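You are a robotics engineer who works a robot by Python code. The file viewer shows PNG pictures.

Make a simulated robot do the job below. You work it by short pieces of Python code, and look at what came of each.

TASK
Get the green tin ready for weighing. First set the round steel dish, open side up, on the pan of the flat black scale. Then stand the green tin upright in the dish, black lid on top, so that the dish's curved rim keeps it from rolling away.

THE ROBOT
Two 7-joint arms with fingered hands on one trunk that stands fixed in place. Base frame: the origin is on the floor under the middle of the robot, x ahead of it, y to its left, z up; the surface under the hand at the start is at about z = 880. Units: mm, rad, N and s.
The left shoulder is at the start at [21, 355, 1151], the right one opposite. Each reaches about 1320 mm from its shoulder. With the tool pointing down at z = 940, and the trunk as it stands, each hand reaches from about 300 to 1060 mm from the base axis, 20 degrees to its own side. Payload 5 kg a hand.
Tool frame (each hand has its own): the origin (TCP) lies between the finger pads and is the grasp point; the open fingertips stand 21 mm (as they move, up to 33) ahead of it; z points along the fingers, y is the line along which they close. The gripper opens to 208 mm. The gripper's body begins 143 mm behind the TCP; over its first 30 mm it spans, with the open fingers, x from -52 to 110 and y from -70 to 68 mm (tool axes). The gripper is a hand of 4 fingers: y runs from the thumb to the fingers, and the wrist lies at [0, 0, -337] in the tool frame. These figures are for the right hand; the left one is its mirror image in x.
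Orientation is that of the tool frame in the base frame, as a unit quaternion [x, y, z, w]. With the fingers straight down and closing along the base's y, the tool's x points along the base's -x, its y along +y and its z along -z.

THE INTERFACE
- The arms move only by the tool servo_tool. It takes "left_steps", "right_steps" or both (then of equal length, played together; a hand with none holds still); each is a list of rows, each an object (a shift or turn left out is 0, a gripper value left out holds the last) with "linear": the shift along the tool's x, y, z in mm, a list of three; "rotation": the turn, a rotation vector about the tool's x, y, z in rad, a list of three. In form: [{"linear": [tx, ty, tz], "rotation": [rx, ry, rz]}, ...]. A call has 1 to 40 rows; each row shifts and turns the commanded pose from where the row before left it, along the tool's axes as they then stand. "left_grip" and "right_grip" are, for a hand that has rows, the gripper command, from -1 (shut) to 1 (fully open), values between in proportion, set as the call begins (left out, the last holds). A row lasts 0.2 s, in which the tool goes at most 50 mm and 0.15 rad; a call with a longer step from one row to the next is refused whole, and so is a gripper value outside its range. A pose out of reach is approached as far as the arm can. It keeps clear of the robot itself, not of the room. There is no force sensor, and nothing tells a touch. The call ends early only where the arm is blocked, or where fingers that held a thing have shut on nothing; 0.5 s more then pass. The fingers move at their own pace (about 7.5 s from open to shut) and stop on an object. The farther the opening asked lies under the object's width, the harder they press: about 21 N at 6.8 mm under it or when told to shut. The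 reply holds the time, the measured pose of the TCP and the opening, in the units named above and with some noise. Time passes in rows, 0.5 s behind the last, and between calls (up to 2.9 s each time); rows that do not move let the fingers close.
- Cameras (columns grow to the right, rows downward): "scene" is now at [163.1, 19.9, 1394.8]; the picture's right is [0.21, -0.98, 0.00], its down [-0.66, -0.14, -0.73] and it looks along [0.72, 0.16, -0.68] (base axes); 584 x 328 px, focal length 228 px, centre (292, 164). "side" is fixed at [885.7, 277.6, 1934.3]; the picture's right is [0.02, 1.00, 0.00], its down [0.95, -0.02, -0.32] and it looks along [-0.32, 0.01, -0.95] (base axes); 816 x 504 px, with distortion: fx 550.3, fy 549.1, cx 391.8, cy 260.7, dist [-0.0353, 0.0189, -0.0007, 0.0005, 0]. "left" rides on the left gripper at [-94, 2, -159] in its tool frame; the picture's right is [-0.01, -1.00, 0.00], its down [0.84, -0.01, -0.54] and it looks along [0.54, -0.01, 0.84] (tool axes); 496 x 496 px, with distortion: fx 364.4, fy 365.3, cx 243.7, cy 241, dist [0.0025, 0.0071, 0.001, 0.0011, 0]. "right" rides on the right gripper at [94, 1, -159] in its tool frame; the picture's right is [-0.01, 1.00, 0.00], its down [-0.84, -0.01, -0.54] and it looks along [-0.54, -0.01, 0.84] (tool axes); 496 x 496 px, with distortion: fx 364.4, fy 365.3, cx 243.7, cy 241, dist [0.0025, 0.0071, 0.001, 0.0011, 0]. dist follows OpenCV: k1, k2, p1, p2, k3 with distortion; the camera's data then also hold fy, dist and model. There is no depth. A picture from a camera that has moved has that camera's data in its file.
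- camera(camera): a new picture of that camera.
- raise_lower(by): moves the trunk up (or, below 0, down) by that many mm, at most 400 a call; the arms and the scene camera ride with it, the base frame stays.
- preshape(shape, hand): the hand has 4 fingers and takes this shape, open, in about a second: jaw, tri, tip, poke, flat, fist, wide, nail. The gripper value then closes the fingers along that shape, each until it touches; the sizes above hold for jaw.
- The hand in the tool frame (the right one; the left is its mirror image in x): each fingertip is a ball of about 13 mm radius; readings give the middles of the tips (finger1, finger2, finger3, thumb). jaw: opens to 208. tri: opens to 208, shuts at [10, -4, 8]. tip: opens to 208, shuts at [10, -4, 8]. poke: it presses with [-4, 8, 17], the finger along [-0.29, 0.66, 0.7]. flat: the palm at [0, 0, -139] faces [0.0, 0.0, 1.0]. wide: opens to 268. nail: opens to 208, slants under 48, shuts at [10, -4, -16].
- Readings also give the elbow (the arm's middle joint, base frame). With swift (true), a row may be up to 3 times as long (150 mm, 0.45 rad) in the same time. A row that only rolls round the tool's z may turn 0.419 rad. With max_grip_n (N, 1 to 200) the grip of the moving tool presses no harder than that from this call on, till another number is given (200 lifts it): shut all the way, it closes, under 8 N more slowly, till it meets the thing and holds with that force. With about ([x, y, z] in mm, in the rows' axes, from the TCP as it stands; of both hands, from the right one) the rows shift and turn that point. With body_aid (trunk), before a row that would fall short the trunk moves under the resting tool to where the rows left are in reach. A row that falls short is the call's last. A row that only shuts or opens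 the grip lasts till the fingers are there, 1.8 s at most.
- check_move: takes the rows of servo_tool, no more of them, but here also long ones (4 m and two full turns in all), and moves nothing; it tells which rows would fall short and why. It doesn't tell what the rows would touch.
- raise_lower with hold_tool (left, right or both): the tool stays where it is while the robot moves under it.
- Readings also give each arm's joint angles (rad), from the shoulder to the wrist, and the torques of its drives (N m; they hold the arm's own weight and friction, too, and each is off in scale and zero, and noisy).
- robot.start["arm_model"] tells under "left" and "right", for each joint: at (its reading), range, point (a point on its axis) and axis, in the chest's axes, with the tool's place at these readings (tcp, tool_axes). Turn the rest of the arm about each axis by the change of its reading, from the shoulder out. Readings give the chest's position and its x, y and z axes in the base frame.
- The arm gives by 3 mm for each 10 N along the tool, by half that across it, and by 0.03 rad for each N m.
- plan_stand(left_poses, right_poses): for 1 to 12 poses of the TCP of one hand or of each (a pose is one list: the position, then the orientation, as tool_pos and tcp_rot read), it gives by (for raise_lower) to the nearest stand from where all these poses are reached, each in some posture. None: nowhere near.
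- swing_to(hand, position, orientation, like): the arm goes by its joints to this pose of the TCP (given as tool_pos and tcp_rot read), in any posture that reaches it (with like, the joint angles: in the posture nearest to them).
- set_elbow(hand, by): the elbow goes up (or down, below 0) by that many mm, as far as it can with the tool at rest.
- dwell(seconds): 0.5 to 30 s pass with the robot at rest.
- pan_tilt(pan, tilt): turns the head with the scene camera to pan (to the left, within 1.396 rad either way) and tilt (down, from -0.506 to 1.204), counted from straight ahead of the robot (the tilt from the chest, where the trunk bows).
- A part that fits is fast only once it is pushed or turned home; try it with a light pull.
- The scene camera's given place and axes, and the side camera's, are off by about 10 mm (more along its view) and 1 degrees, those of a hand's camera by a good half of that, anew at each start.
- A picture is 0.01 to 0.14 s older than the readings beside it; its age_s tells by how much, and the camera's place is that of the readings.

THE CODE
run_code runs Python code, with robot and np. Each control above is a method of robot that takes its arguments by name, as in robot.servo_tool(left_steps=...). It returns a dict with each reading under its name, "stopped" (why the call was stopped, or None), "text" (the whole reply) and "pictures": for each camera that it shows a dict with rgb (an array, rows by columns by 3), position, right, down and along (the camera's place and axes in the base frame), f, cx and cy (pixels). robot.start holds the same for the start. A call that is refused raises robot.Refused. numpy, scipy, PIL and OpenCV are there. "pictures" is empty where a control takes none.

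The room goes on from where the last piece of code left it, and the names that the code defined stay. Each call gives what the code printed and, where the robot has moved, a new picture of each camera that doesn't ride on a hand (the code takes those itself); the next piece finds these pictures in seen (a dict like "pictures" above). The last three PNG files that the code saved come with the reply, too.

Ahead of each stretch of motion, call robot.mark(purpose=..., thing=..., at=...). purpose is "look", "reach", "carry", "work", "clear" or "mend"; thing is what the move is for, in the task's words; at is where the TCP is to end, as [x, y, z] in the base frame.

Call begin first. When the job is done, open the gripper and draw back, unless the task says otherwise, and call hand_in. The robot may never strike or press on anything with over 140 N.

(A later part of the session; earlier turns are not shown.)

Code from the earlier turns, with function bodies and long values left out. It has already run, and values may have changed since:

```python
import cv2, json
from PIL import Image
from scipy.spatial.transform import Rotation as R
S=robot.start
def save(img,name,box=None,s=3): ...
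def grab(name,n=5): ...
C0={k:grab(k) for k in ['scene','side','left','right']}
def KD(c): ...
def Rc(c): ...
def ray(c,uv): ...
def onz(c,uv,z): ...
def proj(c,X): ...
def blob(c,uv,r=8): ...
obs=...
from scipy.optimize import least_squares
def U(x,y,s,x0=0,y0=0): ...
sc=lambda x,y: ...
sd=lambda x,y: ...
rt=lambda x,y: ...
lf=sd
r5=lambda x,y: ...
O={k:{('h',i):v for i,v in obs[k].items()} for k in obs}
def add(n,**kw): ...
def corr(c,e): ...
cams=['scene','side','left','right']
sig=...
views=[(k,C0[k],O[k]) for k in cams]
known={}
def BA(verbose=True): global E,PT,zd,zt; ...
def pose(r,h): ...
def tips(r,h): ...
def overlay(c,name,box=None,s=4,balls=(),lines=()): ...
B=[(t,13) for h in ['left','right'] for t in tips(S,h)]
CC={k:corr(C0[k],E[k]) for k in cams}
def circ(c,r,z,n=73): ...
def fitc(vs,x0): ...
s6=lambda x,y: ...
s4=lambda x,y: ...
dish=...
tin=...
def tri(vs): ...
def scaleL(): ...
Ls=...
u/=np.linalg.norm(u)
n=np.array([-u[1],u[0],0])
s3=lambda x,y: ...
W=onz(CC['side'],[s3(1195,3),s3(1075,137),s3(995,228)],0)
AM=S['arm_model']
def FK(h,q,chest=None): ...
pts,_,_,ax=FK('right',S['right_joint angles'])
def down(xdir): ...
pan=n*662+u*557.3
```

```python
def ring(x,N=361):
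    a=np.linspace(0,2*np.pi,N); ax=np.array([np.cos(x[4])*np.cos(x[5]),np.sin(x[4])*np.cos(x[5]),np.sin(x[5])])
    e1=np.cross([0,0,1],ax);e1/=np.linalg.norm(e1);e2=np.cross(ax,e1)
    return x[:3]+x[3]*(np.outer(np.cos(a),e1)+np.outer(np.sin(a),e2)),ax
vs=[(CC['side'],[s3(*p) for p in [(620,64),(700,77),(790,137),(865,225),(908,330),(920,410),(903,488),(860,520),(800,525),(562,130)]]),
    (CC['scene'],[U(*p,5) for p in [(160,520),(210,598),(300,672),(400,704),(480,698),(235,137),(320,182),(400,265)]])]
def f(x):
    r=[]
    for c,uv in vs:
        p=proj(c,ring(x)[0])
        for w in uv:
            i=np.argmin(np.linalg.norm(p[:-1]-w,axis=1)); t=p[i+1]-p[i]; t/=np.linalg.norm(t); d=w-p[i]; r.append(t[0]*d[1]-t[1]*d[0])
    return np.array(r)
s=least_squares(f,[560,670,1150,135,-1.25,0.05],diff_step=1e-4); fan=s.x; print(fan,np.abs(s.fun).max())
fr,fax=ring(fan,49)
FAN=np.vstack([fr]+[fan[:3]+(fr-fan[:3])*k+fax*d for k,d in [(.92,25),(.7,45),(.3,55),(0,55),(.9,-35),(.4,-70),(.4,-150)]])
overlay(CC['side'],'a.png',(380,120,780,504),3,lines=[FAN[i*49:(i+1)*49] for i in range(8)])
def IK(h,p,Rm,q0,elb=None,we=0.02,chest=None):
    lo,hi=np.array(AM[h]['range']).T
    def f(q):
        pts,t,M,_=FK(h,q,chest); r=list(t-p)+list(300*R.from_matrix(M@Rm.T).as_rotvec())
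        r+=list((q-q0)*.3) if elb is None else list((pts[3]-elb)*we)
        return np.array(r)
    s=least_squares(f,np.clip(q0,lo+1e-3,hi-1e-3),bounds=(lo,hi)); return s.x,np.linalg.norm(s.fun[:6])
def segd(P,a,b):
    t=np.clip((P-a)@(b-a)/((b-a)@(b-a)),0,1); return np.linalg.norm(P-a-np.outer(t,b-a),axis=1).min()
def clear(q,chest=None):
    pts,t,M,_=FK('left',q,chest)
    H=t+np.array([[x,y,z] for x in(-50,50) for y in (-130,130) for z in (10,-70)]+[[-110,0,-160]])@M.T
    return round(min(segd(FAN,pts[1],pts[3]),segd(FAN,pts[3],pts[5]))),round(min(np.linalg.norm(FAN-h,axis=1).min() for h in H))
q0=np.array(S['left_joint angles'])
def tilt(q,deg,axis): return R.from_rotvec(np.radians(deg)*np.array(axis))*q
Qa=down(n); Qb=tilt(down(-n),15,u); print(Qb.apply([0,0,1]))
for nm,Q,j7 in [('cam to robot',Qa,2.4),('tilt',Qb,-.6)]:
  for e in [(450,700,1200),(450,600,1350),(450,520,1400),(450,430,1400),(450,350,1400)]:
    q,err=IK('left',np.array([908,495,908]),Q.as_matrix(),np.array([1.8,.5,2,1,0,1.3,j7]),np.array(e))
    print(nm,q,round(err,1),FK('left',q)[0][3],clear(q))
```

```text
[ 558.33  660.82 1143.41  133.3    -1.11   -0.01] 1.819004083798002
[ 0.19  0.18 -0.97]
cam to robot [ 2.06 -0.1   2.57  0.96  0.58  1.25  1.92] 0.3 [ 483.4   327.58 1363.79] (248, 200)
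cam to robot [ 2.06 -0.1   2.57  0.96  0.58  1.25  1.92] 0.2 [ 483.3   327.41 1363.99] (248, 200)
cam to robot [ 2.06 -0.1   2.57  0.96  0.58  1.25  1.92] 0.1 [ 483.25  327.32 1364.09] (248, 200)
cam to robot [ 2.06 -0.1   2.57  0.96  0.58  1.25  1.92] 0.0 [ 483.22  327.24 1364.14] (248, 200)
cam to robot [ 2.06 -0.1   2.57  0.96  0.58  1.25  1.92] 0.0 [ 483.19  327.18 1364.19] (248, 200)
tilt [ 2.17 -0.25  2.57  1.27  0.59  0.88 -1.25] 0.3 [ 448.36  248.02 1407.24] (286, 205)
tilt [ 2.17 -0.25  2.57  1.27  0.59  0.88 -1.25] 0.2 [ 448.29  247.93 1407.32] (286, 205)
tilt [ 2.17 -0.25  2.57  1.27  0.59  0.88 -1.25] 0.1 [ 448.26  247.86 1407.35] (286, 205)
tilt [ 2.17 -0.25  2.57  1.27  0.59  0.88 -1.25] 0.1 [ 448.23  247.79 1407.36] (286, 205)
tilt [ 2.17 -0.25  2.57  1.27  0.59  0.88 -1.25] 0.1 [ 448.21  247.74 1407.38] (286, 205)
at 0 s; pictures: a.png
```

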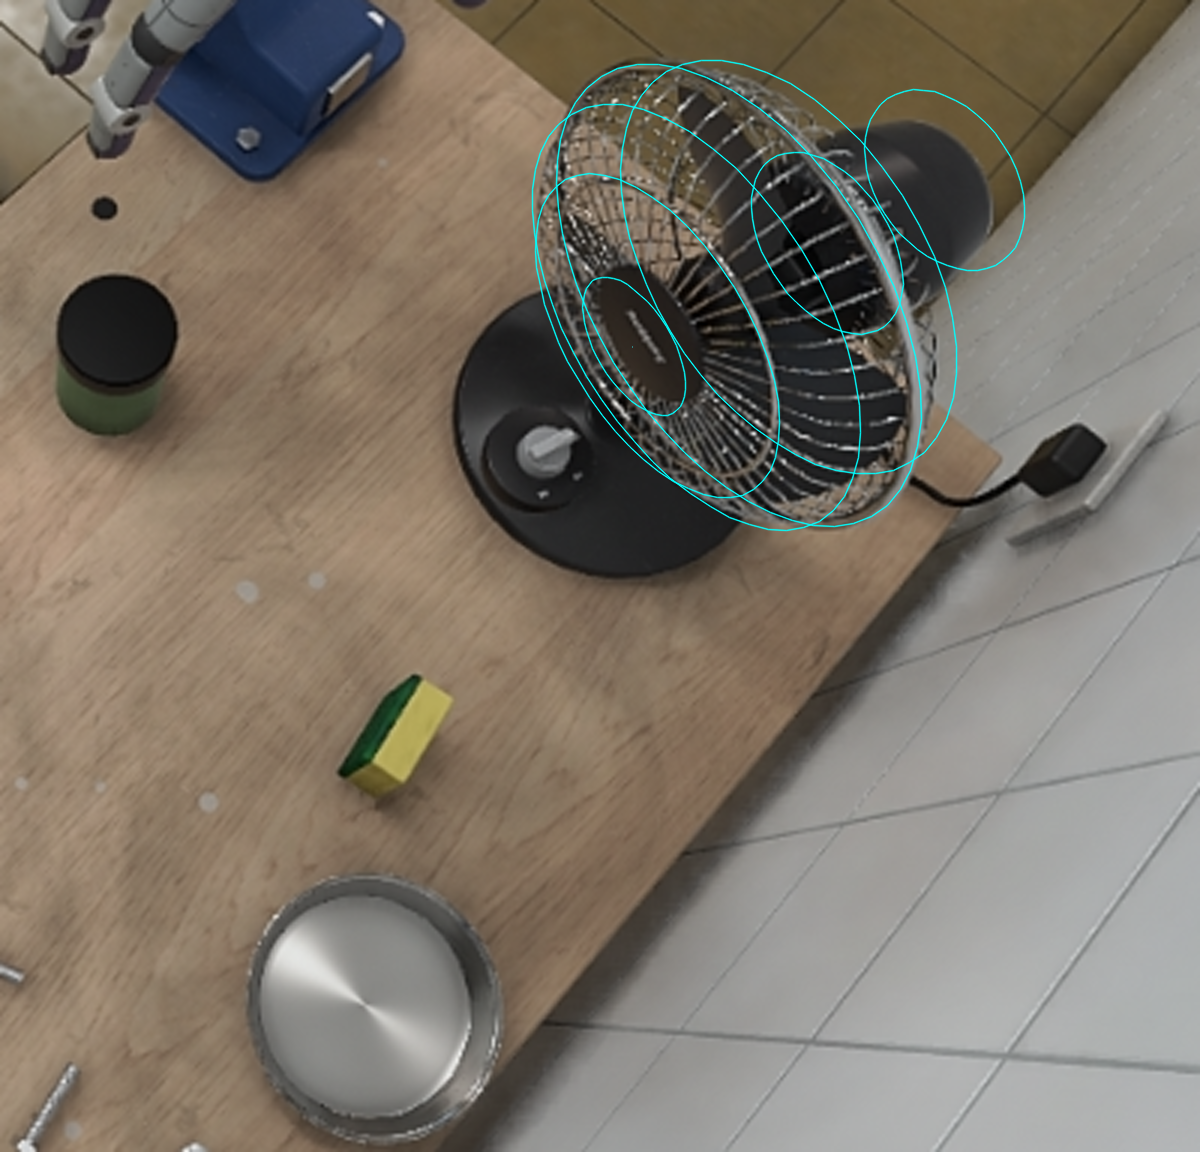

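```python
lo,hi=np.array(AM['left']['range']).T
def IK3(p,Rm,j3,qi,chest=None):
    idx=[0,1,3,4,5,6]
    def f(x):
        q=np.insert(x,2,j3); pts,t,M,_=FK('left',q,chest); return np.r_[t-p,300*R.from_matrix(M@Rm.T).as_rotvec()]
    s=least_squares(f,np.clip(qi,lo+1e-3,hi-1e-3)[idx],bounds=(lo[idx],hi[idx])); return np.insert(s.x,2,j3),np.linalg.norm(s.fun)
for dz in [0,90]:
  ch=np.array(S['chest position'])+[0,0,dz]
  for nm,Q,j7 in [('cam to robot',Qa,1.9),('tilt',Qb,-1.2)]:
    q=np.array([2.06,-.1,2.5,1,.5,1.2,j7])
    for j3 in [2.5,2.2,1.9,1.6,1.3,1.0,.7,.4,0]:
        q,err=IK3(np.array([908,495,908]),Q.as_matrix(),j3,q,ch); print(dz,nm,q,round(err,1),FK('left',q,ch)[0][3],clear(q,ch))
from scipy.interpolate import CubicSpline
wp=np.array([[363,440,1118],[520,370,1110],[720,370,1085],[870,460,1040],[908,495,908]])
cs=CubicSpline([0,.28,.6,.85,1],wp); q=q0.copy(); Q0=pose(S,'left')[1]
for t in np.linspace(0,1,21):
    Q=R.from_rotvec([0,0,np.radians(200.2)*min(t/.8,1)])*Q0
    q,err=IK('left',cs(t),Q.as_matrix(),q); print(cs(t).round(),q,round(err,1),FK('left',q)[0][3].round(),clear(q))
```

```text
0 cam to robot [ 2.04 -0.12  2.5   0.96  0.65  1.27  1.89] 0.0 [ 485.73  316.05 1356.65] (253, 200)
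0 cam to robot [ 1.94 -0.22  2.2   0.96  0.95  1.38  1.78] 0.0 [ 496.68  274.18 1314.51] (268, 200)
0 cam to robot [ 1.82 -0.28  1.9   0.96  1.23  1.5   1.71] 0.0 [ 506.02  248.4  1263.81] (276, 200)
0 cam to robot [ 1.69 -0.31  1.6   0.96  1.48  1.64  1.68] 0.0 [ 513.25  238.84 1209.19] (277, 200)
0 cam to robot [ 1.56 -0.29  1.3   0.96  1.74  1.78  1.69] 0.0 [ 518.05  245.27 1154.  ] (273, 200)
0 cam to robot [ 1.43 -0.24  1.    0.96  2.01  1.91  1.73] 0.0 [ 520.06  267.86 1101.49] (263, 200)
0 cam to robot [ 1.33 -0.15  0.7   0.95  2.31  2.01  1.83] 11.8 [ 518.67  304.77 1056.28] (250, 207)
0 cam to robot [1.38 0.03 0.4  0.65 2.7  2.01 2.04] 39.5 [ 525.33  386.51 1086.55] (196, 226)
0 cam to robot [1.38 0.06 0.   0.57 2.86 2.01 2.17] 91.0 [ 525.98  385.93 1091.56] (197, 236)
0 tilt [ 2.15 -0.29  2.5   1.27  0.67  0.91 -1.29] 0.0 [ 450.67  232.88 1396.21] (290, 205)
0 tilt [ 2.01 -0.4   2.2   1.25  1.    1.06 -1.44] 3.5 [ 463.8   185.21 1336.62] (295, 204)
0 tilt [ 1.84 -0.4   1.9   1.14  1.23  1.29 -1.48] 25.6 [ 487.7   189.94 1269.87] (296, 206)
0 tilt [ 1.69 -0.4   1.6   1.09  1.46  1.46 -1.49] 32.7 [ 499.76  191.77 1207.63] (297, 207)
0 tilt [ 1.54 -0.4   1.3   1.12  1.69  1.6  -1.51] 28.0 [ 502.53  190.56 1144.7 ] (294, 206)
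0 tilt [ 1.37 -0.4   1.    1.23  1.92  1.71 -1.51] 9.3 [ 494.75  186.41 1073.68] (292, 204)
0 tilt [ 1.22 -0.32  0.7   1.27  2.17  1.86 -1.44] 0.0 [ 490.37  220.67 1007.72] (285, 205)
0 tilt [ 1.11 -0.16  0.4   1.27  2.48  2.01 -1.28] 0.7 [488.26 292.31 959.15] (261, 205)
0 tilt [ 1.05  0.06  0.    1.23  2.86  2.01 -1.  ] 49.7 [478.69 385.51 929.7 ] (224, 235)
90 cam to robot [ 1.95 -0.13  2.5   0.98  0.7   1.17  1.86] 0.0 [ 502.27  312.68 1402.98] (264, 200)
90 cam to robot [ 1.85 -0.23  2.2   0.98  1.01  1.29  1.75] 0.0 [ 509.14  269.61 1358.6 ] (276, 200)
90 cam to robot [ 1.72 -0.29  1.9   0.98  1.29  1.42  1.69] 0.0 [ 513.46  243.19 1305.78] (281, 200)
90 cam to robot [ 1.59 -0.32  1.6   0.98  1.54  1.56  1.67] 0.0 [ 515.19  233.41 1249.28] (281, 200)
90 cam to robot [ 1.45 -0.3   1.3   0.98  1.8   1.7   1.69] 0.0 [ 514.39  239.98 1192.47] (276, 200)
90 cam to robot [ 1.32 -0.25  1.    0.98  2.07  1.84  1.74] 0.0 [ 511.    263.12 1138.58] (264, 200)
90 cam to robot [ 1.22 -0.15  0.7   0.98  2.37  1.96  1.84] 0.0 [ 504.97  303.02 1092.03] (244, 200)
90 cam to robot [ 1.16 -0.02  0.4   0.93  2.71  2.01  1.99] 14.6 [ 499.8   360.47 1067.71] (209, 210)
90 cam to robot [1.13 0.05 0.   0.88 2.86 2.01 2.18] 85.3 [ 495.86  381.02 1058.77] (205, 228)
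90 tilt [ 2.04 -0.29  2.5   1.28  0.75  0.81 -1.33] 0.0 [ 473.05  230.57 1440.18] (294, 205)
90 tilt [ 1.9  -0.4   2.2   1.26  1.08  0.98 -1.47] 5.5 [ 480.87  185.21 1378.51] (297, 204)
90 tilt [ 1.74 -0.4   1.9   1.14  1.3   1.21 -1.49] 28.0 [ 497.51  189.94 1310.07] (297, 206)
90 tilt [ 1.58 -0.4   1.6   1.1   1.52  1.38 -1.49] 35.2 [ 502.97  191.77 1246.83] (298, 208)
90 tilt [ 1.43 -0.4   1.3   1.13  1.76  1.52 -1.5 ] 30.4 [ 499.03  190.56 1183.37] (295, 207)
90 tilt [ 1.26 -0.4   1.    1.23  1.99  1.64 -1.49] 11.5 [ 483.43  186.41 1112.43] (291, 205)
90 tilt [ 1.1  -0.32  0.7   1.28  2.23  1.77 -1.41] 0.0 [ 470.36  218.22 1045.51] (283, 205)
90 tilt [ 1.   -0.16  0.4   1.28  2.53  1.92 -1.25] 0.0 [463.03 291.18 996.87] (255, 205)
90 tilt [ 0.94  0.05  0.    1.28  2.86  2.01 -0.98] 33.6 [452.55 382.4  971.93] (213, 212)
[ 363.  440. 1118.] [ 0.1   2.18  0.43  2.31 -0.78  1.51 -0.34] 0.0 [  22.  766. 1457.] (299, 88)
[ 390.  426. 1120.] [ 0.05  2.27  0.42  2.26 -0.75  1.43 -0.17] 0.0 [  36.  736. 1494.] (299, 97)
[ 417.  413. 1119.] [ 0.    2.37  0.41  2.22 -0.71  1.36  0.  ] 0.0 [  52.  703. 1526.] (300, 111)
[ 445.  399. 1118.] [-0.04  2.45  0.39  2.17 -0.67  1.3   0.17] 0.0 [  71.  669. 1553.] (301, 114)
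[ 474.  387. 1116.] [-0.09  2.54  0.37  2.12 -0.63  1.24  0.34] 0.0 [  91.  634. 1575.] (303, 116)
[ 502.  376. 1112.] [-0.16  2.57  0.4   2.06 -0.63  1.23  0.55] 0.0 [ 120.  622. 1577.] (303, 122)
[ 532.  366. 1108.] [-0.24  2.57  0.46  2.01 -0.66  1.24  0.79] 0.0 [ 154.  621. 1568.] (299, 130)
[ 562.  359. 1104.] [-0.31  2.57  0.51  1.94 -0.69  1.26  1.03] 0.0 [ 185.  619. 1558.] (292, 140)
[ 592.  354. 1100.] [-0.39  2.57  0.56  1.88 -0.72  1.28  1.25] 0.0 [ 216.  618. 1545.] (284, 154)
[ 623.  353. 1095.] [-0.47  2.57  0.61  1.81 -0.75  1.3   1.47] 0.0 [ 244.  617. 1530.] (272, 159)
[ 655.  354. 1091.] [-0.54  2.57  0.66  1.73 -0.78  1.33  1.68] 0.0 [ 271.  615. 1514.] (259, 151)
[ 687.  360. 1088.] [-0.61  2.57  0.7   1.65 -0.81  1.37  1.88] 0.0 [ 296.  614. 1496.] (244, 145)
[ 720.  370. 1085.] [-0.68  2.57  0.75  1.56 -0.85  1.4   2.07] 0.0 [ 319.  613. 1477.] (226, 141)
[ 753.  384. 1083.] [-0.76  2.57  0.8   1.45 -0.88  1.45  2.25] 0.0 [ 341.  612. 1455.] (207, 141)
[ 786.  402. 1080.] [-0.83  2.57  0.85  1.35 -0.93  1.49  2.42] 0.0 [ 363.  611. 1432.] (185, 144)
[ 817.  421. 1073.] [-0.91  2.57  0.93  1.24 -0.99  1.54  2.59] 0.0 [ 384.  609. 1405.] (159, 151)
[ 846.  441. 1060.] [-1.    2.57  1.01  1.14 -1.06  1.58  2.77] 0.0 [ 405.  608. 1375.] (130, 160)
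[ 870.  460. 1040.] [-1.09  2.57  1.11  1.05 -1.14  1.61  2.72] 0.0 [ 423.  607. 1342.] (99, 166)
[ 889.  476. 1009.] [-1.15  2.57  1.13  1.   -1.17  1.59  2.69] 2.2 [ 433.  606. 1319.] (75, 165)
[902. 488. 966.] [-1.15  2.57  1.02  1.01 -1.11  1.49  2.66] 8.0 [ 434.  608. 1315.] (65, 172)
[908. 495. 908.] [-1.15  2.57  0.9   1.05 -1.05  1.36  2.64] 13.7 [ 434.  610. 1311.] (50, 192)
at 0 s; pictures: none, as the robot has not moved
```

```python
for dz in [0,90]:
  ch=np.array(S['chest position'])+[0,0,dz]
  for nm,Q,j7 in [('cam to robot',Qa,2.4),('tilt',Qb,-.6)]:
    q=np.array([2.06,.3,-2.5,1,-.5,1.2,j7])
    for j3 in [-2.55,-2.3,-2.0,-1.7,-1.4]:
        q,err=IK3(np.array([908,495,908]),Q.as_matrix(),j3,q,ch); print(dz,nm,q,round(err,1),FK('left',q,ch)[0][3],clear(q,ch))
for dz in [-50,0,50,90]:
  ch=np.array(S['chest position'])+[0,0,dz]
  q=np.array([-.9,2.5,.7,1.2,-.9,1.1,-.5])
  for j3 in [.6,.8,1.0,1.2]:
        q,err=IK3(np.array([908,495,908]),Qb.as_matrix(),j3,q,ch); print(dz,'same branch tilt',q,round(err,1),FK('left',q,ch)[0][3],clear(q,ch))
def rows_from(p,Q,Ps,Qs):
    out=[]
    for p2,Q2 in zip(Ps,Qs):
        out.append({'linear':Q.inv().apply(np.array(p2)-p).tolist(),'rotation':(Q.inv()*Q2).as_rotvec().tolist()}); p,Q=np.array(p2),Q2
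    return out
p0,Q0=pose(S,'left'); ts=np.linspace(0,1,31)[1:]
print(robot.check_move(left_steps=rows_from(p0,Q0,cs(ts),[R.from_rotvec([0,0,np.radians(200.2)*min(t/.8,1)])*Q0 for t in ts]))['text'])
dv=(Qb*Q0.inv()).as_rotvec()
print(robot.check_move(left_steps=rows_from(p0,Q0,cs(ts),[R.from_rotvec(dv*min(t/.8,1))*Q0 for t in ts])))
```

```text
0 cam to robot [ 2.06  0.43 -2.55  0.96 -0.75  1.3   2.52] 0.0 [ 450.21  552.41 1344.75] (103, 200)
0 cam to robot [ 1.98  0.51 -2.3   0.96 -0.98  1.39  2.59] 0.0 [ 448.99  583.25 1310.75] (65, 200)
0 cam to robot [ 1.86  0.58 -2.    0.96 -1.22  1.5   2.65] 0.0 [ 450.01  607.32 1265.42] (23, 200)
0 cam to robot [ 1.73  0.61 -1.7   0.96 -1.44  1.62  2.68] 0.0 [ 453.25  618.47 1218.18] (3, 200)
0 cam to robot [ 1.6   0.61 -1.4   0.96 -1.66  1.74  2.68] 0.0 [ 458.37  617.67 1170.64] (10, 200)
0 tilt [ 2.17  0.48 -2.55  1.27 -1.08  1.09 -0.32] 0.0 [ 419.91  571.59 1385.36] (120, 205)
0 tilt [ 2.06  0.58 -2.3   1.27 -1.3   1.23 -0.26] 0.0 [ 420.77  612.29 1338.14] (74, 205)
0 tilt [ 1.91  0.66 -2.    1.27 -1.51  1.39 -0.23] 0.0 [ 423.89  642.23 1278.36] (23, 205)
0 tilt [ 1.74  0.7  -1.7   1.27 -1.69  1.53 -0.24] 0.0 [ 428.59  655.52 1218.4 ] (2, 205)
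0 tilt [ 1.57  0.69 -1.4   1.27 -1.88  1.67 -0.27] 0.0 [ 434.6   654.57 1158.72] (13, 205)
90 cam to robot [ 1.97  0.44 -2.55  0.98 -0.78  1.19  2.53] 0.0 [ 464.34  556.72 1393.96] (129, 200)
90 cam to robot [ 1.89  0.53 -2.3   0.98 -1.01  1.28  2.61] 0.0 [ 459.58  588.22 1359.21] (92, 200)
90 cam to robot [ 1.77  0.59 -2.    0.98 -1.26  1.4   2.67] 0.0 [ 455.95  612.68 1312.87] (51, 200)
90 cam to robot [ 1.63  0.62 -1.7   0.98 -1.48  1.52  2.69] 0.0 [ 454.38  623.96 1264.53] (13, 200)
90 cam to robot [ 1.5   0.62 -1.4   0.98 -1.69  1.64  2.69] 0.0 [ 454.69  623.15 1215.77] (3, 200)
90 tilt [ 2.06  0.48 -2.55  1.28 -1.15  1.   -0.26] 0.0 [ 440.66  574.38 1432.32] (145, 205)
90 tilt [ 1.96  0.59 -2.3   1.28 -1.37  1.14 -0.21] 0.0 [ 436.34  615.37 1384.64] (100, 205)
90 tilt [ 1.8   0.67 -2.    1.29 -1.57  1.3  -0.19] 0.0 [ 432.93  645.39 1324.31] (51, 205)
90 tilt [ 1.64  0.7  -1.7   1.29 -1.76  1.44 -0.2 ] 0.0 [ 431.09  658.68 1263.8 ] (7, 205)
90 tilt [ 1.46  0.7  -1.4   1.29 -1.93  1.58 -0.24] 0.0 [ 430.59  657.73 1203.48] (2, 205)
-50 same branch tilt [-0.87  2.57  0.6   1.39 -1.12  1.06 -0.31] 35.9 [ 375.36  616.79 1360.25] (78, 186)
-50 same branch tilt [-1.    2.57  0.8   1.28 -1.24  1.24 -0.29] 7.5 [ 404.89  612.04 1319.4 ] (63, 200)
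-50 same branch tilt [-1.1   2.53  1.    1.24 -1.37  1.36 -0.27] 0.0 [ 416.1   625.35 1279.59] (34, 205)
-50 same branch tilt [-1.15  2.42  1.2   1.35 -1.51  1.45 -0.22] 37.7 [ 396.67  665.52 1254.97] (9, 179)
0 same branch tilt [-0.93  2.57  0.6   1.4  -1.16  1.01 -0.28] 32.5 [ 389.77  616.79 1389.15] (93, 187)
0 same branch tilt [-1.06  2.57  0.8   1.29 -1.27  1.2  -0.26] 3.9 [ 416.78  612.04 1346.85] (79, 202)
0 same branch tilt [-1.15  2.51  1.    1.28 -1.42  1.31 -0.23] 3.1 [ 419.83  633.1  1308.04] (47, 203)
0 same branch tilt [-1.15  2.37  1.2   1.45 -1.54  1.41 -0.17] 77.6 [ 379.83  688.41 1297.48] (39, 153)
50 same branch tilt [-0.99  2.57  0.6   1.4  -1.2   0.96 -0.25] 30.7 [ 403.36  616.79 1416.47] (108, 187)
50 same branch tilt [-1.11  2.57  0.8   1.29 -1.31  1.15 -0.23] 2.0 [ 427.6   612.04 1373.04] (94, 203)
50 same branch tilt [-1.15  2.44  1.    1.41 -1.48  1.25 -0.16] 38.7 [ 402.23  660.97 1350.21] (69, 178)
50 same branch tilt [-1.15  2.32  1.2   1.53 -1.56  1.39 -0.14] 119.7 [ 365.52  705.93 1341.11] (75, 131)
90 same branch tilt [-1.04  2.57  0.6   1.4  -1.23  0.92 -0.22] 30.5 [ 413.5   616.79 1437.24] (119, 187)
90 same branch tilt [-1.15  2.56  0.8   1.31 -1.35  1.11 -0.2 ] 7.1 [ 431.57  615.95 1396.9 ] (108, 200)
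90 same branch tilt [-1.15  2.4   1.    1.48 -1.52  1.22 -0.12] 70.0 [ 390.    678.22 1384.77] (92, 157)
90 same branch tilt [-1.15  2.29  1.2   1.58 -1.57  1.38 -0.12] 154.3 [ 355.4  717.4 1376.6] (106, 120)
left hand would fall short: row 28, 30 (row 28: joint 1, 2 at its end (1 is at the shoulder); short by 11.0 mm and 0.0 rad; another posture of the arm reaches the last pose; with body_aid the robot looks for a place from which the rows are in reach)
left fingertips at the last pose, as now bent (base frame): [[968.0, 392.0, 901.0], [1010.0, 432.0, 901.0], [848.0, 601.0, 900.0], [806.0, 560.0, 900.0]]
{'stopped': None, 'text': 'every row is in reach\nleft fingertips at the last pose, as now bent (base frame): [[849.0, 601.0, 908.0], [808.0, 562.0, 893.0], [971.0, 394.0, 893.0], [1011.0, 433.0, 908.0]]', 'every row is in reach': '', 'left fingertips at the last pose, as now bent (base frame)': [[849.0, 601.0, 908.0], [808.0, 562.0, 893.0], [971.0, 394.0, 893.0], [1011.0, 433.0, 908.0]], 'pictures': {}}
at 0 s; pictures: scene, side
```

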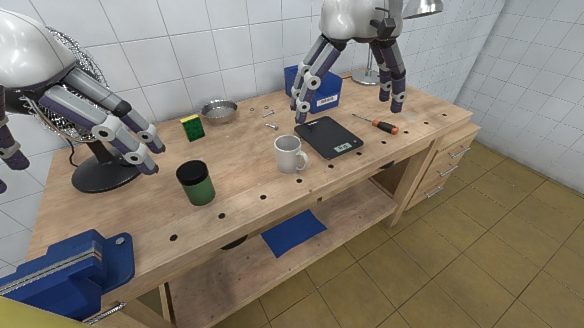

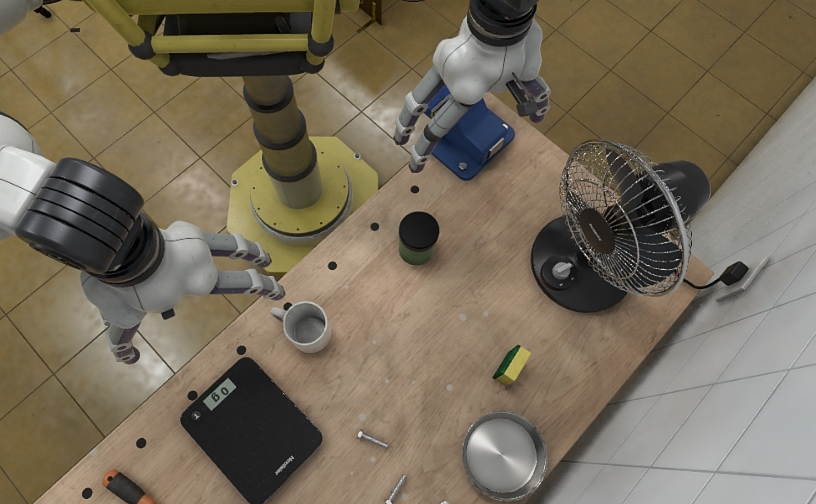

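```python
CYL=np.vstack([fan[:3]+(fr-fan[:3])*k+fax*d for k in (1,.7,.4) for d in (-45,-20,0,25,50)])
def limbs(q,ch):
    pts,t,M,ax=FK('left',q,ch)
    a=pts[1]+ax[2]*((pts[3]-pts[1])@ax[2]); b=pts[5]+ax[4]*((pts[3]-pts[5])@ax[4])
    return pts[1],a,pts[3],b,pts[5]
def clear2(q,ch):
    s_,a,e,b,w=limbs(q,ch)
    return [(round(segd(F,s_,a)),round(np.linalg.norm(F-e,axis=1).min()),round(segd(F,b,w))) for F in (FAN,CYL)]
for tl in [12,15,18,22]:
 for dz in [50,70,90]:
  ch=np.array(S['chest position'])+[0,0,dz]; Q=tilt(down(-n),tl,u)
  p=np.array([907.6,495,0])+[0,0,879.5+16+29*np.sin(np.radians(tl))+18.6*np.cos(np.radians(tl))]
  q=np.array([-.9,2.5,.7,1.2,-.9,1.1,-.5]); ok=[]
  for j3 in np.arange(.6,1.1,.03):
        q,err=IK3(p,Q.as_matrix(),j3,q,ch); ok.append((err,q))
  g=[o for o in ok if o[0]<.5] or [min(ok,key=lambda o:o[0])]
  for err,q in ([g[0],g[-1]] if len(g)>1 else g): print(tl,dz,p[2].round(),q,round(err,1),FK('left',q,ch)[0][3].round(),clear2(q,ch))
pts,_,_,ax=FK('right',S['right_joint angles'])
d=ax[4]*np.sign((pts[3]-pts[5])@ax[4])
overlay(CC['side'],'b.png',(0,0,200,300),4,[(pts[5]+d*k,50) for k in (0,100,200,300)])
```

```text
12 50 920.0 [-1.13  2.57  0.84  1.23 -1.25  1.21 -0.3 ] 0.3 [ 430.  611. 1367.] [(155, 130, 95), (148, 129, 74)]
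12 50 920.0 [-1.15  2.56  0.87  1.23 -1.28  1.23 -0.29] 0.0 [ 431.  615. 1362.] [(150, 124, 89), (142, 123, 69)]
12 70 920.0 [-1.15  2.56  0.84  1.24 -1.27  1.19 -0.28] 1.6 [ 433.  613. 1379.] [(164, 138, 101), (157, 137, 81)]
12 90 920.0 [-1.14  2.57  0.78  1.26 -1.25  1.12 -0.28] 6.3 [ 432.  612. 1401.] [(184, 158, 115), (178, 157, 94)]
15 50 921.0 [-1.12  2.56  0.84  1.28 -1.32  1.19 -0.24] 0.0 [ 427.  615. 1371.] [(161, 134, 96), (152, 133, 76)]
15 50 921.0 [-1.15  2.54  0.9   1.28 -1.37  1.22 -0.23] 0.0 [ 427.  622. 1359.] [(151, 124, 85), (140, 121, 65)]
15 70 921.0 [-1.13  2.57  0.81  1.29 -1.32  1.15 -0.23] 0.5 [ 430.  612. 1387.] [(173, 147, 108), (166, 146, 87)]
15 70 921.0 [-1.14  2.56  0.84  1.29 -1.34  1.17 -0.22] 0.0 [ 430.  615. 1381.] [(167, 141, 103), (160, 140, 82)]
15 90 921.0 [-1.15  2.56  0.81  1.29 -1.33  1.13 -0.21] 1.0 [ 433.  612. 1398.] [(181, 155, 114), (175, 154, 94)]
18 50 922.0 [-1.1   2.56  0.81  1.33 -1.37  1.16 -0.18] 0.0 [ 424.  614. 1380.] [(170, 144, 104), (163, 143, 82)]
18 50 922.0 [-1.14  2.53  0.9   1.33 -1.44  1.21 -0.17] 0.0 [ 423.  626. 1362.] [(155, 128, 86), (143, 125, 66)]
18 70 922.0 [-1.12  2.56  0.81  1.33 -1.39  1.14 -0.16] 0.0 [ 427.  614. 1391.] [(177, 151, 109), (170, 150, 88)]
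18 70 922.0 [-1.15  2.54  0.87  1.33 -1.44  1.18 -0.16] 0.0 [ 427.  622. 1378.] [(166, 140, 98), (156, 137, 77)]
18 90 922.0 [-1.14  2.56  0.81  1.34 -1.41  1.12 -0.15] 0.0 [ 431.  614. 1401.] [(184, 158, 115), (177, 157, 94)]
22 50 924.0 [-1.07  2.57  0.78  1.4  -1.45  1.13 -0.09] 0.4 [ 420.  612. 1390.] [(181, 154, 110), (173, 153, 89)]
22 50 924.0 [-1.15  2.51  0.93  1.39 -1.55  1.22 -0.08] 0.0 [ 420.  633. 1357.] [(155, 126, 80), (140, 120, 61)]
22 70 924.0 [-1.1   2.57  0.78  1.4  -1.47  1.11 -0.08] 0.1 [ 424.  612. 1400.] [(187, 161, 116), (180, 160, 94)]
22 70 924.0 [-1.14  2.53  0.87  1.4  -1.53  1.17 -0.07] 0.0 [ 424.  626. 1380.] [(170, 143, 98), (159, 140, 77)]
22 90 924.0 [-1.12  2.57  0.78  1.4  -1.49  1.1  -0.06] 0.0 [ 429.  612. 1410.] [(193, 168, 122), (187, 167, 100)]
22 90 924.0 [-1.15  2.54  0.84  1.4  -1.53  1.13 -0.06] 0.0 [ 428.  622. 1397.] [(182, 155, 110), (173, 153, 89)]
at 0 s; pictures: b.png
```

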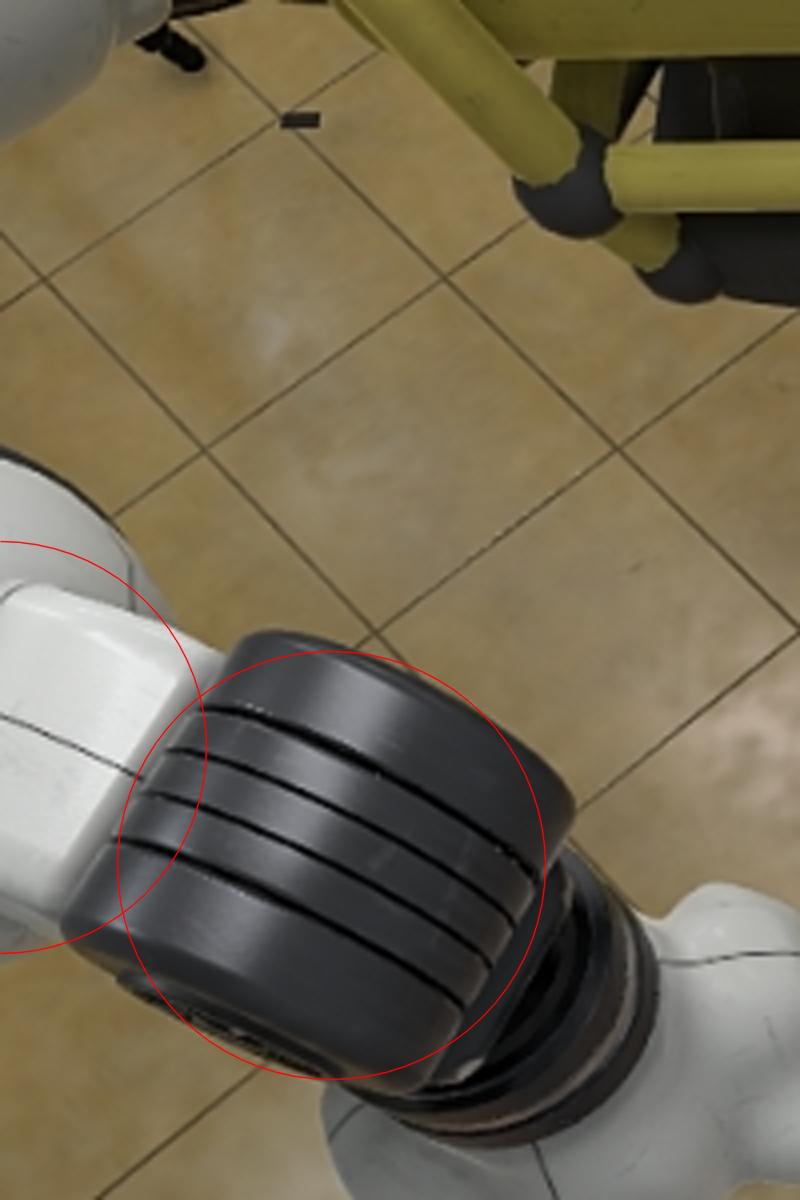

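```python
from scipy.spatial import cKDTree
from scipy.optimize import minimize
import time
m=AM['left']; AX=np.array(m['axis']);AX/=np.linalg.norm(AX,axis=1)[:,None]; PO=np.array(m['point']); AT=np.array(m['at']); TA=np.array(m['tool_axes']).T
def FKv(Qm,ch):
    N=len(Qm); Rm=np.tile(np.eye(3),(N,1,1)); t=np.zeros((N,3)); pts=[];axs=[]
    for j in range(7):
        pts.append(Rm@PO[j]+t+ch); axs.append(Rm@AX[j])
        Mj=R.from_rotvec(np.outer(Qm[:,j]-AT[j],AX[j])).as_matrix(); tj=PO[j]-Mj@PO[j]
        t=t+np.einsum('nij,nj->ni',Rm,tj); Rm=Rm@Mj
    return pts,axs,Rm@np.array(m['tcp'])+t+ch,Rm@TA
HS=np.array([[x,sy*y,z,r] for x in(-29,29) for sy in(-1,1) for y,z,r in[(117,8,15),(117,-25,20),(105,-65,22),(88,-100,20),(70,-130,22)]]+[[0,30,-180,60],[0,-30,-180,60],[-94,0,-159,25],[-80,0,-195,25],[0,0,-270,50],[0,0,-337,65]],float)
tree=cKDTree(np.vstack([FAN,CYL]))
def evalp(Qm,ch):
    pts,axs,t,M=FKv(Qm,ch); H=t[:,None]+np.einsum('nij,kj->nki',M,HS[:,:3])
    b=pts[5]+axs[4]*np.sum((pts[3]-pts[5])*axs[4],1)[:,None]
    F=np.stack([b+(pts[5]-b)*k for k in np.linspace(0,.8,8)]+[pts[3]],1)
    return dict(t=t,M=M,elb=pts[3],hand=(tree.query(H)[0]-HS[:,3]).min(1),arm=(tree.query(F)[0]-75).min(1),zmin=(H[...,2]-HS[:,3]).min(1),xmin=(H[...,0]-HS[:,3]).min(1),ymin=(H[...,1]-HS[:,3]).min(1),wall=1100-(H@n+HS[:,3]).max(1))
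ch=np.array(S['chest position'])+[0,0,90]
def Qof(head,tl):
    d=np.array([np.cos(np.radians(head)),np.sin(np.radians(head)),0]); return tilt(down(-d),tl,[d[1],-d[0],0])
Qg=Qof(38,14); pre=np.array([907.6,495,917.5])-Qg.apply([0,0,105])
qpre,err=IK3(pre,Qg.as_matrix(),-2.53,np.array([2.06,.48,-2.55,1.28,-1.15,1.,-.26]),ch); print(pre,qpre,err,clear2(qpre,ch))
T=np.linspace(0,1,25)[:,None]
def dev(t):
    a,b=t[0],t[-1]; k=np.clip((t-a)@(b-a)/((b-a)@(b-a)+1e-9),0,1); return np.linalg.norm(t-a-np.outer(k,b-a),axis=1).max(),min(a[2],b[2])-t[:,2].min()
def cost(x):
    ws=[q0]+list(x.reshape(-1,7))+[qpre]; c=0; P=lambda v:np.sum(np.maximum(v,0)**2)
    for i,(a,b) in enumerate(zip(ws,ws[1:])):
        e=evalp(a+(b-a)*T,ch); d,sk=dev(e['t']); Rr=R.from_matrix(e['M'])
        c+=np.linalg.norm(np.diff(e['t'],axis=0),axis=1).sum()+150*(Rr[1:]*Rr[:-1].inv()).magnitude().sum()+30*np.linalg.norm(b-a)
        c+=.5*(P(65-e['hand'])+P(60-e['arm'])+P(160-e['xmin'])+P(180-e['ymin'])+P(d-175)+P(sk-30)+P(35-e['wall'])+P((1060-e['zmin'])*(e['t'][:,0]<700)))
    return c
best=None;t0=time.time()
for x0 in [[2.4,1.0,-1.8,2.3,-1.3,1.7,-.3],[1.2,1.5,-.4,2.45,-1.,1.9,-.3],[2.8,.9,-2.3,2.3,-1,1.7,-.3]]:
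    s=minimize(cost,x0,bounds=list(zip(lo+.06,hi-.06)),method='L-BFGS-B'); print(s.fun,s.x,time.time()-t0)
    if best is None or s.fun<best.fun: best=s
def show(ws,ch):
    for a,b in zip(ws,ws[1:]):
        e=evalp(a+(b-a)*T,ch); print('dev',dev(e['t']))
        for i in range(0,25,3): print(e['t'][i].round(),e['M'][i][:,2],e['elb'][i].round(),[(k,round(e[k][i])) for k in['hand','arm','zmin','xmin','ymin','wall']])
show([q0,best.x,qpre],ch)
print('bin',onz(CC['right'],[rt(1454,697),rt(1298,738),rt(1550,850)],zt),tri([(CC['right'],rt(1257,890)),(CC['scene'],U(1027,236,3))]))
print('board',onz(CC['left'],[lf(325,645),lf(510,985)],0),onz(CC['left'],[lf(277,820)],800))
```

```text
[ 887.58  479.36 1019.38] [ 2.21  0.51 -2.53  1.34 -1.09  1.1  -0.39] 4.4633681703030673e-13 [(278, 256, 207), (277, 256, 186)]
1122.1382857396848 [ 2.37  1.31 -1.68  2.34 -1.07  1.59  0.27] 8.181920289993286
1123.6753322747547 [ 2.47  1.3  -1.78  2.38 -1.09  1.56  0.3 ] 15.599360466003418
1120.9752221955828 [ 2.42  1.33 -1.73  2.36 -1.07  1.56  0.27] 19.460774421691895
dev (np.float64(63.994367053619065), np.float64(23.338475980765224))
[ 363.  442. 1209.] [ 0. -0. -1.] [  20.  769. 1544.] [('hand', 97), ('arm', 299), ('zmin', 1186), ('xmin', 269), ('ymin', 304), ('wall', 419)]
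[ 358.  485. 1212.] [ 0.09 -0.1  -0.99] [ -43.  803. 1484.] [('hand', 101), ('arm', 291), ('zmin', 1173), ('xmin', 246), ('ymin', 355), ('wall', 387)]
[ 357.  504. 1203.] [ 0.15 -0.21 -0.97] [ -72.  830. 1412.] [('hand', 105), ('arm', 276), ('zmin', 1150), ('xmin', 236), ('ymin', 384), ('wall', 369)]
[ 366.  501. 1191.] [ 0.19 -0.31 -0.93] [ -69.  850. 1343.] [('hand', 90), ('arm', 253), ('zmin', 1125), ('xmin', 235), ('ymin', 387), ('wall', 359)]
[ 381.  480. 1183.] [ 0.21 -0.38 -0.9 ] [ -37.  862. 1291.] [('hand', 71), ('arm', 224), ('zmin', 1108), ('xmin', 245), ('ymin', 370), ('wall', 357)]
[ 398.  449. 1181.] [ 0.21 -0.42 -0.88] [  12.  867. 1264.] [('hand', 65), ('arm', 199), ('zmin', 1102), ('xmin', 262), ('ymin', 339), ('wall', 362)]
[ 414.  416. 1185.] [ 0.21 -0.4  -0.89] [  65.  865. 1269.] [('hand', 71), ('arm', 190), ('zmin', 1108), ('xmin', 278), ('ymin', 304), ('wall', 375)]
[ 426.  392. 1193.] [ 0.22 -0.34 -0.91] [ 107.  857. 1302.] [('hand', 91), ('arm', 196), ('zmin', 1122), ('xmin', 287), ('ymin', 276), ('wall', 391)]
[ 436.  384. 1204.] [ 0.26 -0.23 -0.94] [ 128.  843. 1357.] [('hand', 92), ('arm', 217), ('zmin', 1141), ('xmin', 285), ('ymin', 266), ('wall', 405)]
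dev (np.float64(60.764080857518564), np.float64(0.0))
[ 436.  384. 1204.] [ 0.26 -0.23 -0.94] [ 128.  843. 1357.] [('hand', 92), ('arm', 217), ('zmin', 1141), ('xmin', 285), ('ymin', 266), ('wall', 405)]
[ 489.  370. 1195.] [ 0.19 -0.24 -0.95] [ 166.  824. 1387.] [('hand', 67), ('arm', 189), ('zmin', 1136), ('xmin', 360), ('ymin', 251), ('wall', 367)]
[ 546.  362. 1176.] [ 0.14 -0.24 -0.96] [ 205.  801. 1413.] [('hand', 70), ('arm', 165), ('zmin', 1120), ('xmin', 425), ('ymin', 242), ('wall', 327)]
[ 604.  362. 1149.] [ 0.11 -0.22 -0.97] [ 242.  774. 1436.] [('hand', 94), ('arm', 141), ('zmin', 1097), ('xmin', 483), ('ymin', 241), ('wall', 284)]
[ 662.  369. 1116.] [ 0.09 -0.18 -0.98] [ 278.  742. 1455.] [('hand', 109), ('arm', 120), ('zmin', 1069), ('xmin', 541), ('ymin', 248), ('wall', 239)]
[ 719.  386. 1082.] [ 0.09 -0.12 -0.99] [ 313.  708. 1470.] [('hand', 121), ('arm', 104), ('zmin', 1041), ('xmin', 599), ('ymin', 264), ('wall', 192)]
[ 776.  412. 1052.] [ 0.11 -0.05 -0.99] [ 345.  669. 1481.] [('hand', 130), ('arm', 98), ('zmin', 1015), ('xmin', 655), ('ymin', 286), ('wall', 144)]
[ 832.  444. 1029.] [ 0.14  0.05 -0.99] [ 375.  629. 1488.] [('hand', 131), ('arm', 101), ('zmin', 996), ('xmin', 712), ('ymin', 314), ('wall', 96)]
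[ 888.  479. 1019.] [ 0.19  0.15 -0.97] [ 402.  586. 1491.] [('hand', 143), ('arm', 111), ('zmin', 990), ('xmin', 758), ('ymin', 346), ('wall', 51)]
bin [[1009.28  123.46  879.43]
 [1102.69   22.79  879.43]
 [1168.8   283.23  879.43]] (array([1108.89,   20.9 ,  999.81]), [np.float64(0.1), np.float64(0.0)])
board [[ -881.97   305.65     0.  ]
 [-2272.97  -847.05     0.  ]] [[-330.44  383.41  800.  ]]
at 0 s; pictures: none, as the robot has not moved
```

```python
qv=best.x; _,tv,Mv,_=FK('left',qv,ch)
robot.mark(purpose='reach',thing='round steel dish',at=pre.round().tolist())
r=robot.raise_lower(by=90); print(r['text'])
r=robot.swing_to(hand='left',position=tv.tolist(),orientation=R.from_matrix(Mv).as_quat().tolist(),like=qv.tolist()); print(r['text'])
qn=np.array(r['left_joint angles'])
if r['stopped'] is None and np.abs(qn-qv).max()<.08 and abs(r['chest position'][2]-ch[2])<8:
    r=robot.swing_to(hand='left',position=pre.tolist(),orientation=Qg.as_quat().tolist(),like=qpre.tolist()); print(r['text'])
c1=grab('left'); save(c1['rgb'],'a.png',s=2)
```

```text
time_s: 1.6
left_tool_pos: [363.7, 442.5, 1206.5]
left_tcp_rot: [-0.205, 0.979, 0.0, 0.0]
left_grip_width: 207.7
left_shape: jaw
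left_fingertips: [[-29.1, 117.3, 7.8], [29.9, 117.3, 8.1], [28.8, -117.1, 7.7], [-29.4, -116.8, 8.1]]
left_joint angles: [0.106, 2.175, 0.424, 2.309, -0.78, 1.511, -0.34]
left_joint torques: [22.38, 26.79, 16.52, -16.29, -0.09, 0.24, -0.08]
left_elbow: [18.5, 766.0, 1544.2]
right_tool_pos: [676.7, -0.7, 1205.1]
right_tcp_rot: [-0.204, 0.979, 0.0, 0.0]
right_grip_width: 207.8
right_shape: jaw
right_fingertips: [[29.9, 116.6, 9.0], [-28.8, 116.2, 9.1], [-29.1, -116.3, 8.5], [28.8, -116.9, 8.4]]
right_joint angles: [2.025, 0.199, -1.606, 1.377, -1.141, 1.709, 2.36]
right_joint torques: [66.27, 3.63, 25.51, -11.16, 0.06, 0.38, 0.28]
right_elbow: [476.6, -420.4, 1460.6]
trunk travel left (down, up): [-619.0, 2.0]
chest position: [0.0, 0.0, 1241.7]
chest axes: [[1.0, 0.0, 0.0003], [0.0, 1.0, -0.0002], [-0.0003, 0.0002, 1.0]]
head pan, tilt: [0.213, 0.745]
time_s: 11.0
left_tool_pos: [436.5, 383.5, 1203.4]
left_tcp_rot: [-0.362, 0.916, -0.156, 0.078]
left_grip_width: 207.8
left_shape: jaw
left_fingertips: [[-29.1, 117.3, 7.8], [29.9, 117.3, 8.1], [28.8, -117.1, 7.7], [-29.4, -116.8, 8.1]]
left_joint angles: [2.314, 1.337, -1.618, 2.358, -1.079, 1.581, 0.286]
left_joint torques: [27.66, -23.14, 18.07, -12.11, -1.2, -1.53, 0.22]
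left_elbow: [136.6, 842.5, 1348.2]
right_tool_pos: [675.4, 0.7, 1206.9]
right_tcp_rot: [-0.204, 0.979, 0.0, 0.001]
right_grip_width: 207.8
right_shape: jaw
right_fingertips: [[29.9, 116.6, 9.0], [-28.8, 116.2, 9.1], [-29.1, -116.3, 8.5], [28.8, -116.9, 8.4]]
right_joint angles: [2.028, 0.199, -1.609, 1.377, -1.138, 1.707, 2.358]
right_joint torques: [65.27, 4.91, 25.1, -12.63, -0.16, 0.15, 0.3]
right_elbow: [473.7, -420.9, 1465.5]
trunk travel left (down, up): [-619.0, 2.0]
chest position: [0.5, 0.8, 1241.5]
chest axes: [[1.0, 0.0001, 0.0008], [-0.0001, 1.0, 0.0001], [-0.0008, -0.0001, 1.0]]
head pan, tilt: [0.213, 0.745]
at 11 s; pictures: scene, side, a.png
```

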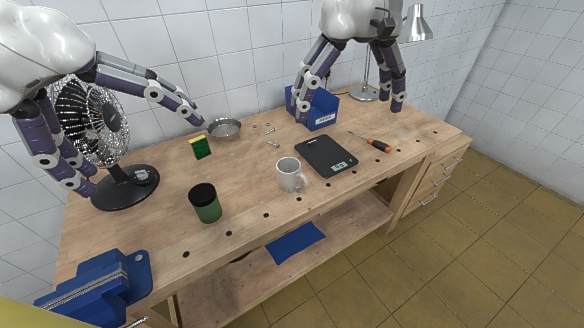

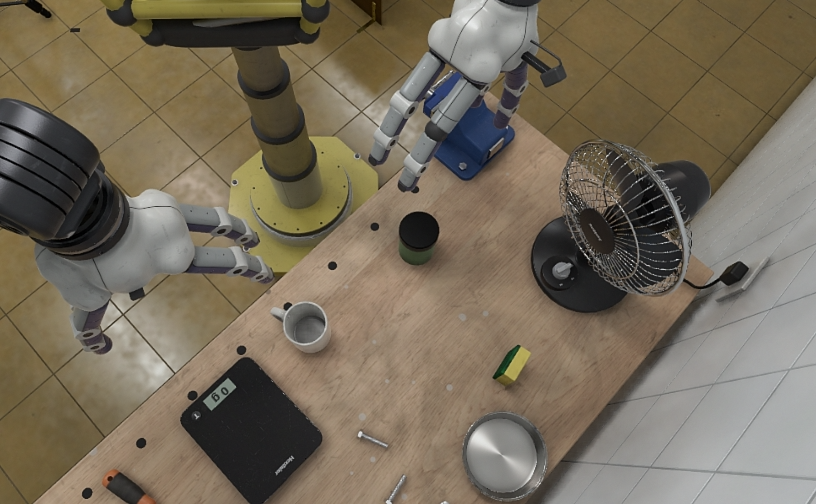

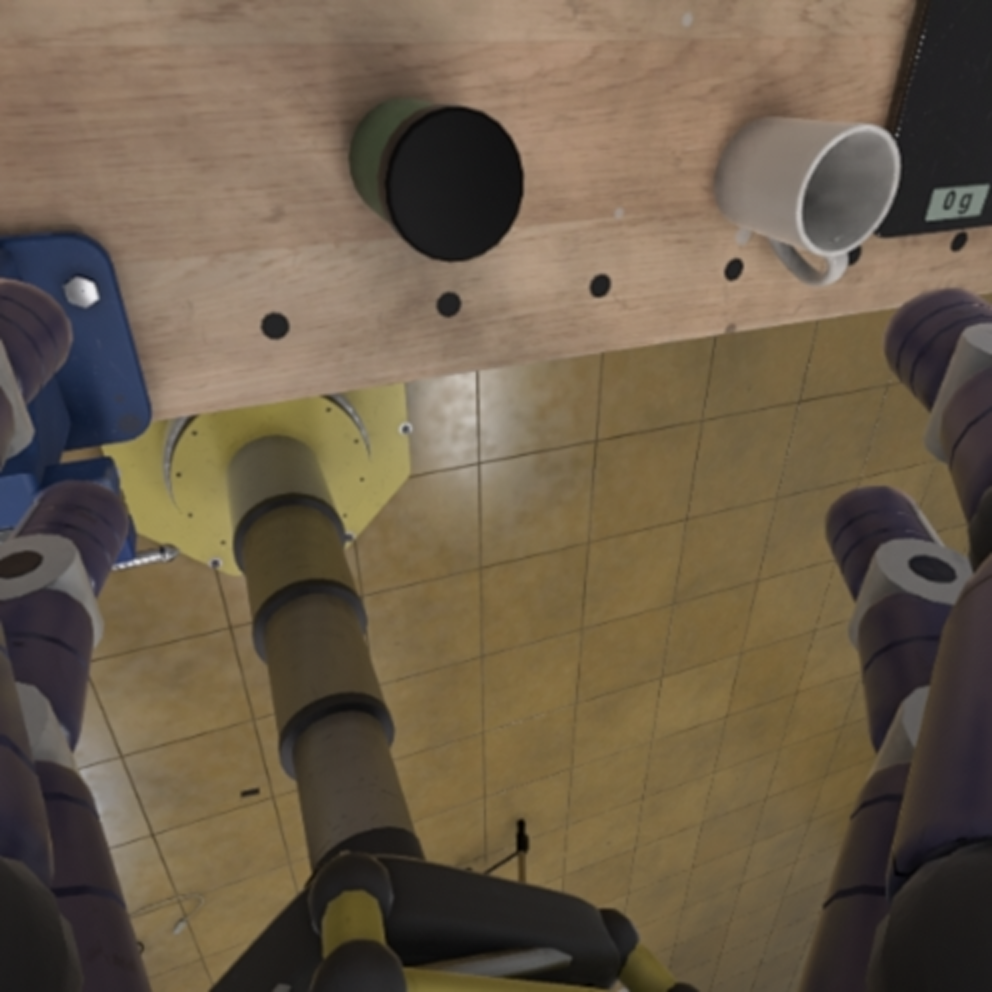

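```python
sc1=grab('scene'); rg1=grab('right')
for j3 in [-2.53,-2.35,-2.2,-2.0]:
    q,err=IK3(pre,Qg.as_matrix(),j3,qpre,ch); e=evalp(qn+(q-qn)*T,ch); print(j3,q,e['elb'][-1],[(k,round(e[k].min())) for k in['hand','arm','zmin','xmin','ymin','wall']])
o={('h',i):blob(c1,lf(*p),11) for i,p in {0:(275,325),1:(448,304),2:(600,285),3:(733,269),5:(959,241)}.items()}
o['t','E']=lf(619,213);o['t','F']=lf(687,19);o['f','bolt']=lf(82,291);o['d',1]=lf(925,221);o['d',2]=lf(934,187)
views.append(('left',c1,o))
cc=corr(sc1,E['scene']); views.append(('scene',sc1,{('h',i):blob(sc1,proj(cc,PT['h',i])[0],5) for i in range(10)}))
cc=corr(rg1,E['right']); views.append(('right',rg1,{('h',i):blob(rg1,proj(cc,PT['h',i])[0],11) for i in range(2,7)}))
BA()
```

```text
-2.53 [ 2.21  0.51 -2.53  1.34 -1.09  1.1  -0.39] [ 402.28  585.59 1491.11] [('hand', 68), ('arm', 92), ('zmin', 988), ('xmin', 285), ('ymin', 230), ('wall', 51)]
-2.35 [ 2.14  0.59 -2.35  1.34 -1.24  1.2  -0.34] [ 404.17  616.75 1455.04] [('hand', 59), ('arm', 79), ('zmin', 990), ('xmin', 285), ('ymin', 248), ('wall', 51)]
-2.2 [ 2.06  0.64 -2.2   1.34 -1.35  1.29 -0.32] [ 406.47  636.24 1423.97] [('hand', 53), ('arm', 60), ('zmin', 990), ('xmin', 285), ('ymin', 260), ('wall', 51)]
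-2.0 [ 1.95  0.69 -2.    1.34 -1.48  1.39 -0.3 ] [ 410.26  654.42 1382.33] [('hand', 45), ('arm', 28), ('zmin', 990), ('xmin', 285), ('ymin', 268), ('wall', 51)]
cost 31.01602204108801 239 zt 882.7896373796707 2.513223472858776 zd 900.5759590153182 2.540922942937077 pt sd [2.9  2.41 2.55]
scene [4.43 7.37 2.6 ] [-0.42 -0.64 -0.06]
side [ 1.82  1.   -1.16] [ 0.11  1.07 -0.03]
left [  0.52   0.04 -13.25] [-0.37  0.15  0.53]
right [0.48 3.6  1.43] [0.44 0.48 0.54]
at 11 s; pictures: none, as the robot has not moved
```

```python
ql,_=IK3(pre,Qg.as_matrix(),-2.565,qpre,ch)
r=robot.swing_to(hand='left',position=pre.tolist(),orientation=Qg.as_quat().tolist(),like=ql.tolist()); print(r['text'])
c2=grab('left'); save(c2['rgb'],'a.png',s=2)
qn=np.array(r['left_joint angles']); print(clear2(qn,np.array(r['chest position'])))
```

```text
time_s: 14.6
left_tool_pos: [886.9, 479.3, 1020.3]
left_tcp_rot: [-0.326, 0.938, 0.038, 0.113]
left_grip_width: 207.8
left_shape: jaw
left_fingertips: [[-29.1, 117.3, 7.8], [29.9, 117.3, 8.1], [28.8, -117.1, 7.7], [-29.4, -116.8, 8.1]]
left_joint angles: [2.115, 0.604, -2.309, 1.337, -1.262, 1.229, -0.339]
left_joint torques: [66.2, -11.86, 21.92, -12.26, -1.33, -0.34, 0.15]
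left_elbow: [405.1, 624.4, 1444.8]
right_tool_pos: [675.3, 0.8, 1207.0]
right_tcp_rot: [-0.204, 0.979, 0.0, 0.001]
right_grip_width: 207.8
right_shape: jaw
right_fingertips: [[29.9, 116.6, 9.0], [-28.8, 116.2, 9.1], [-29.1, -116.3, 8.5], [28.8, -116.9, 8.4]]
right_joint angles: [2.03, 0.199, -1.609, 1.377, -1.138, 1.707, 2.358]
right_joint torques: [65.33, 3.62, 25.48, -12.42, -0.25, 0.06, 0.25]
right_elbow: [473.7, -420.9, 1465.5]
trunk travel left (down, up): [-619.0, 2.0]
chest position: [0.4, 0.9, 1241.4]
chest axes: [[1.0, 0.0001, 0.0009], [-0.0001, 1.0, 0.0], [-0.0009, 0.0, 1.0]]
head pan, tilt: [0.213, 0.745]
[(233, 209, 168), (224, 206, 150)]
at 15 s; pictures: scene, side, a.png
```

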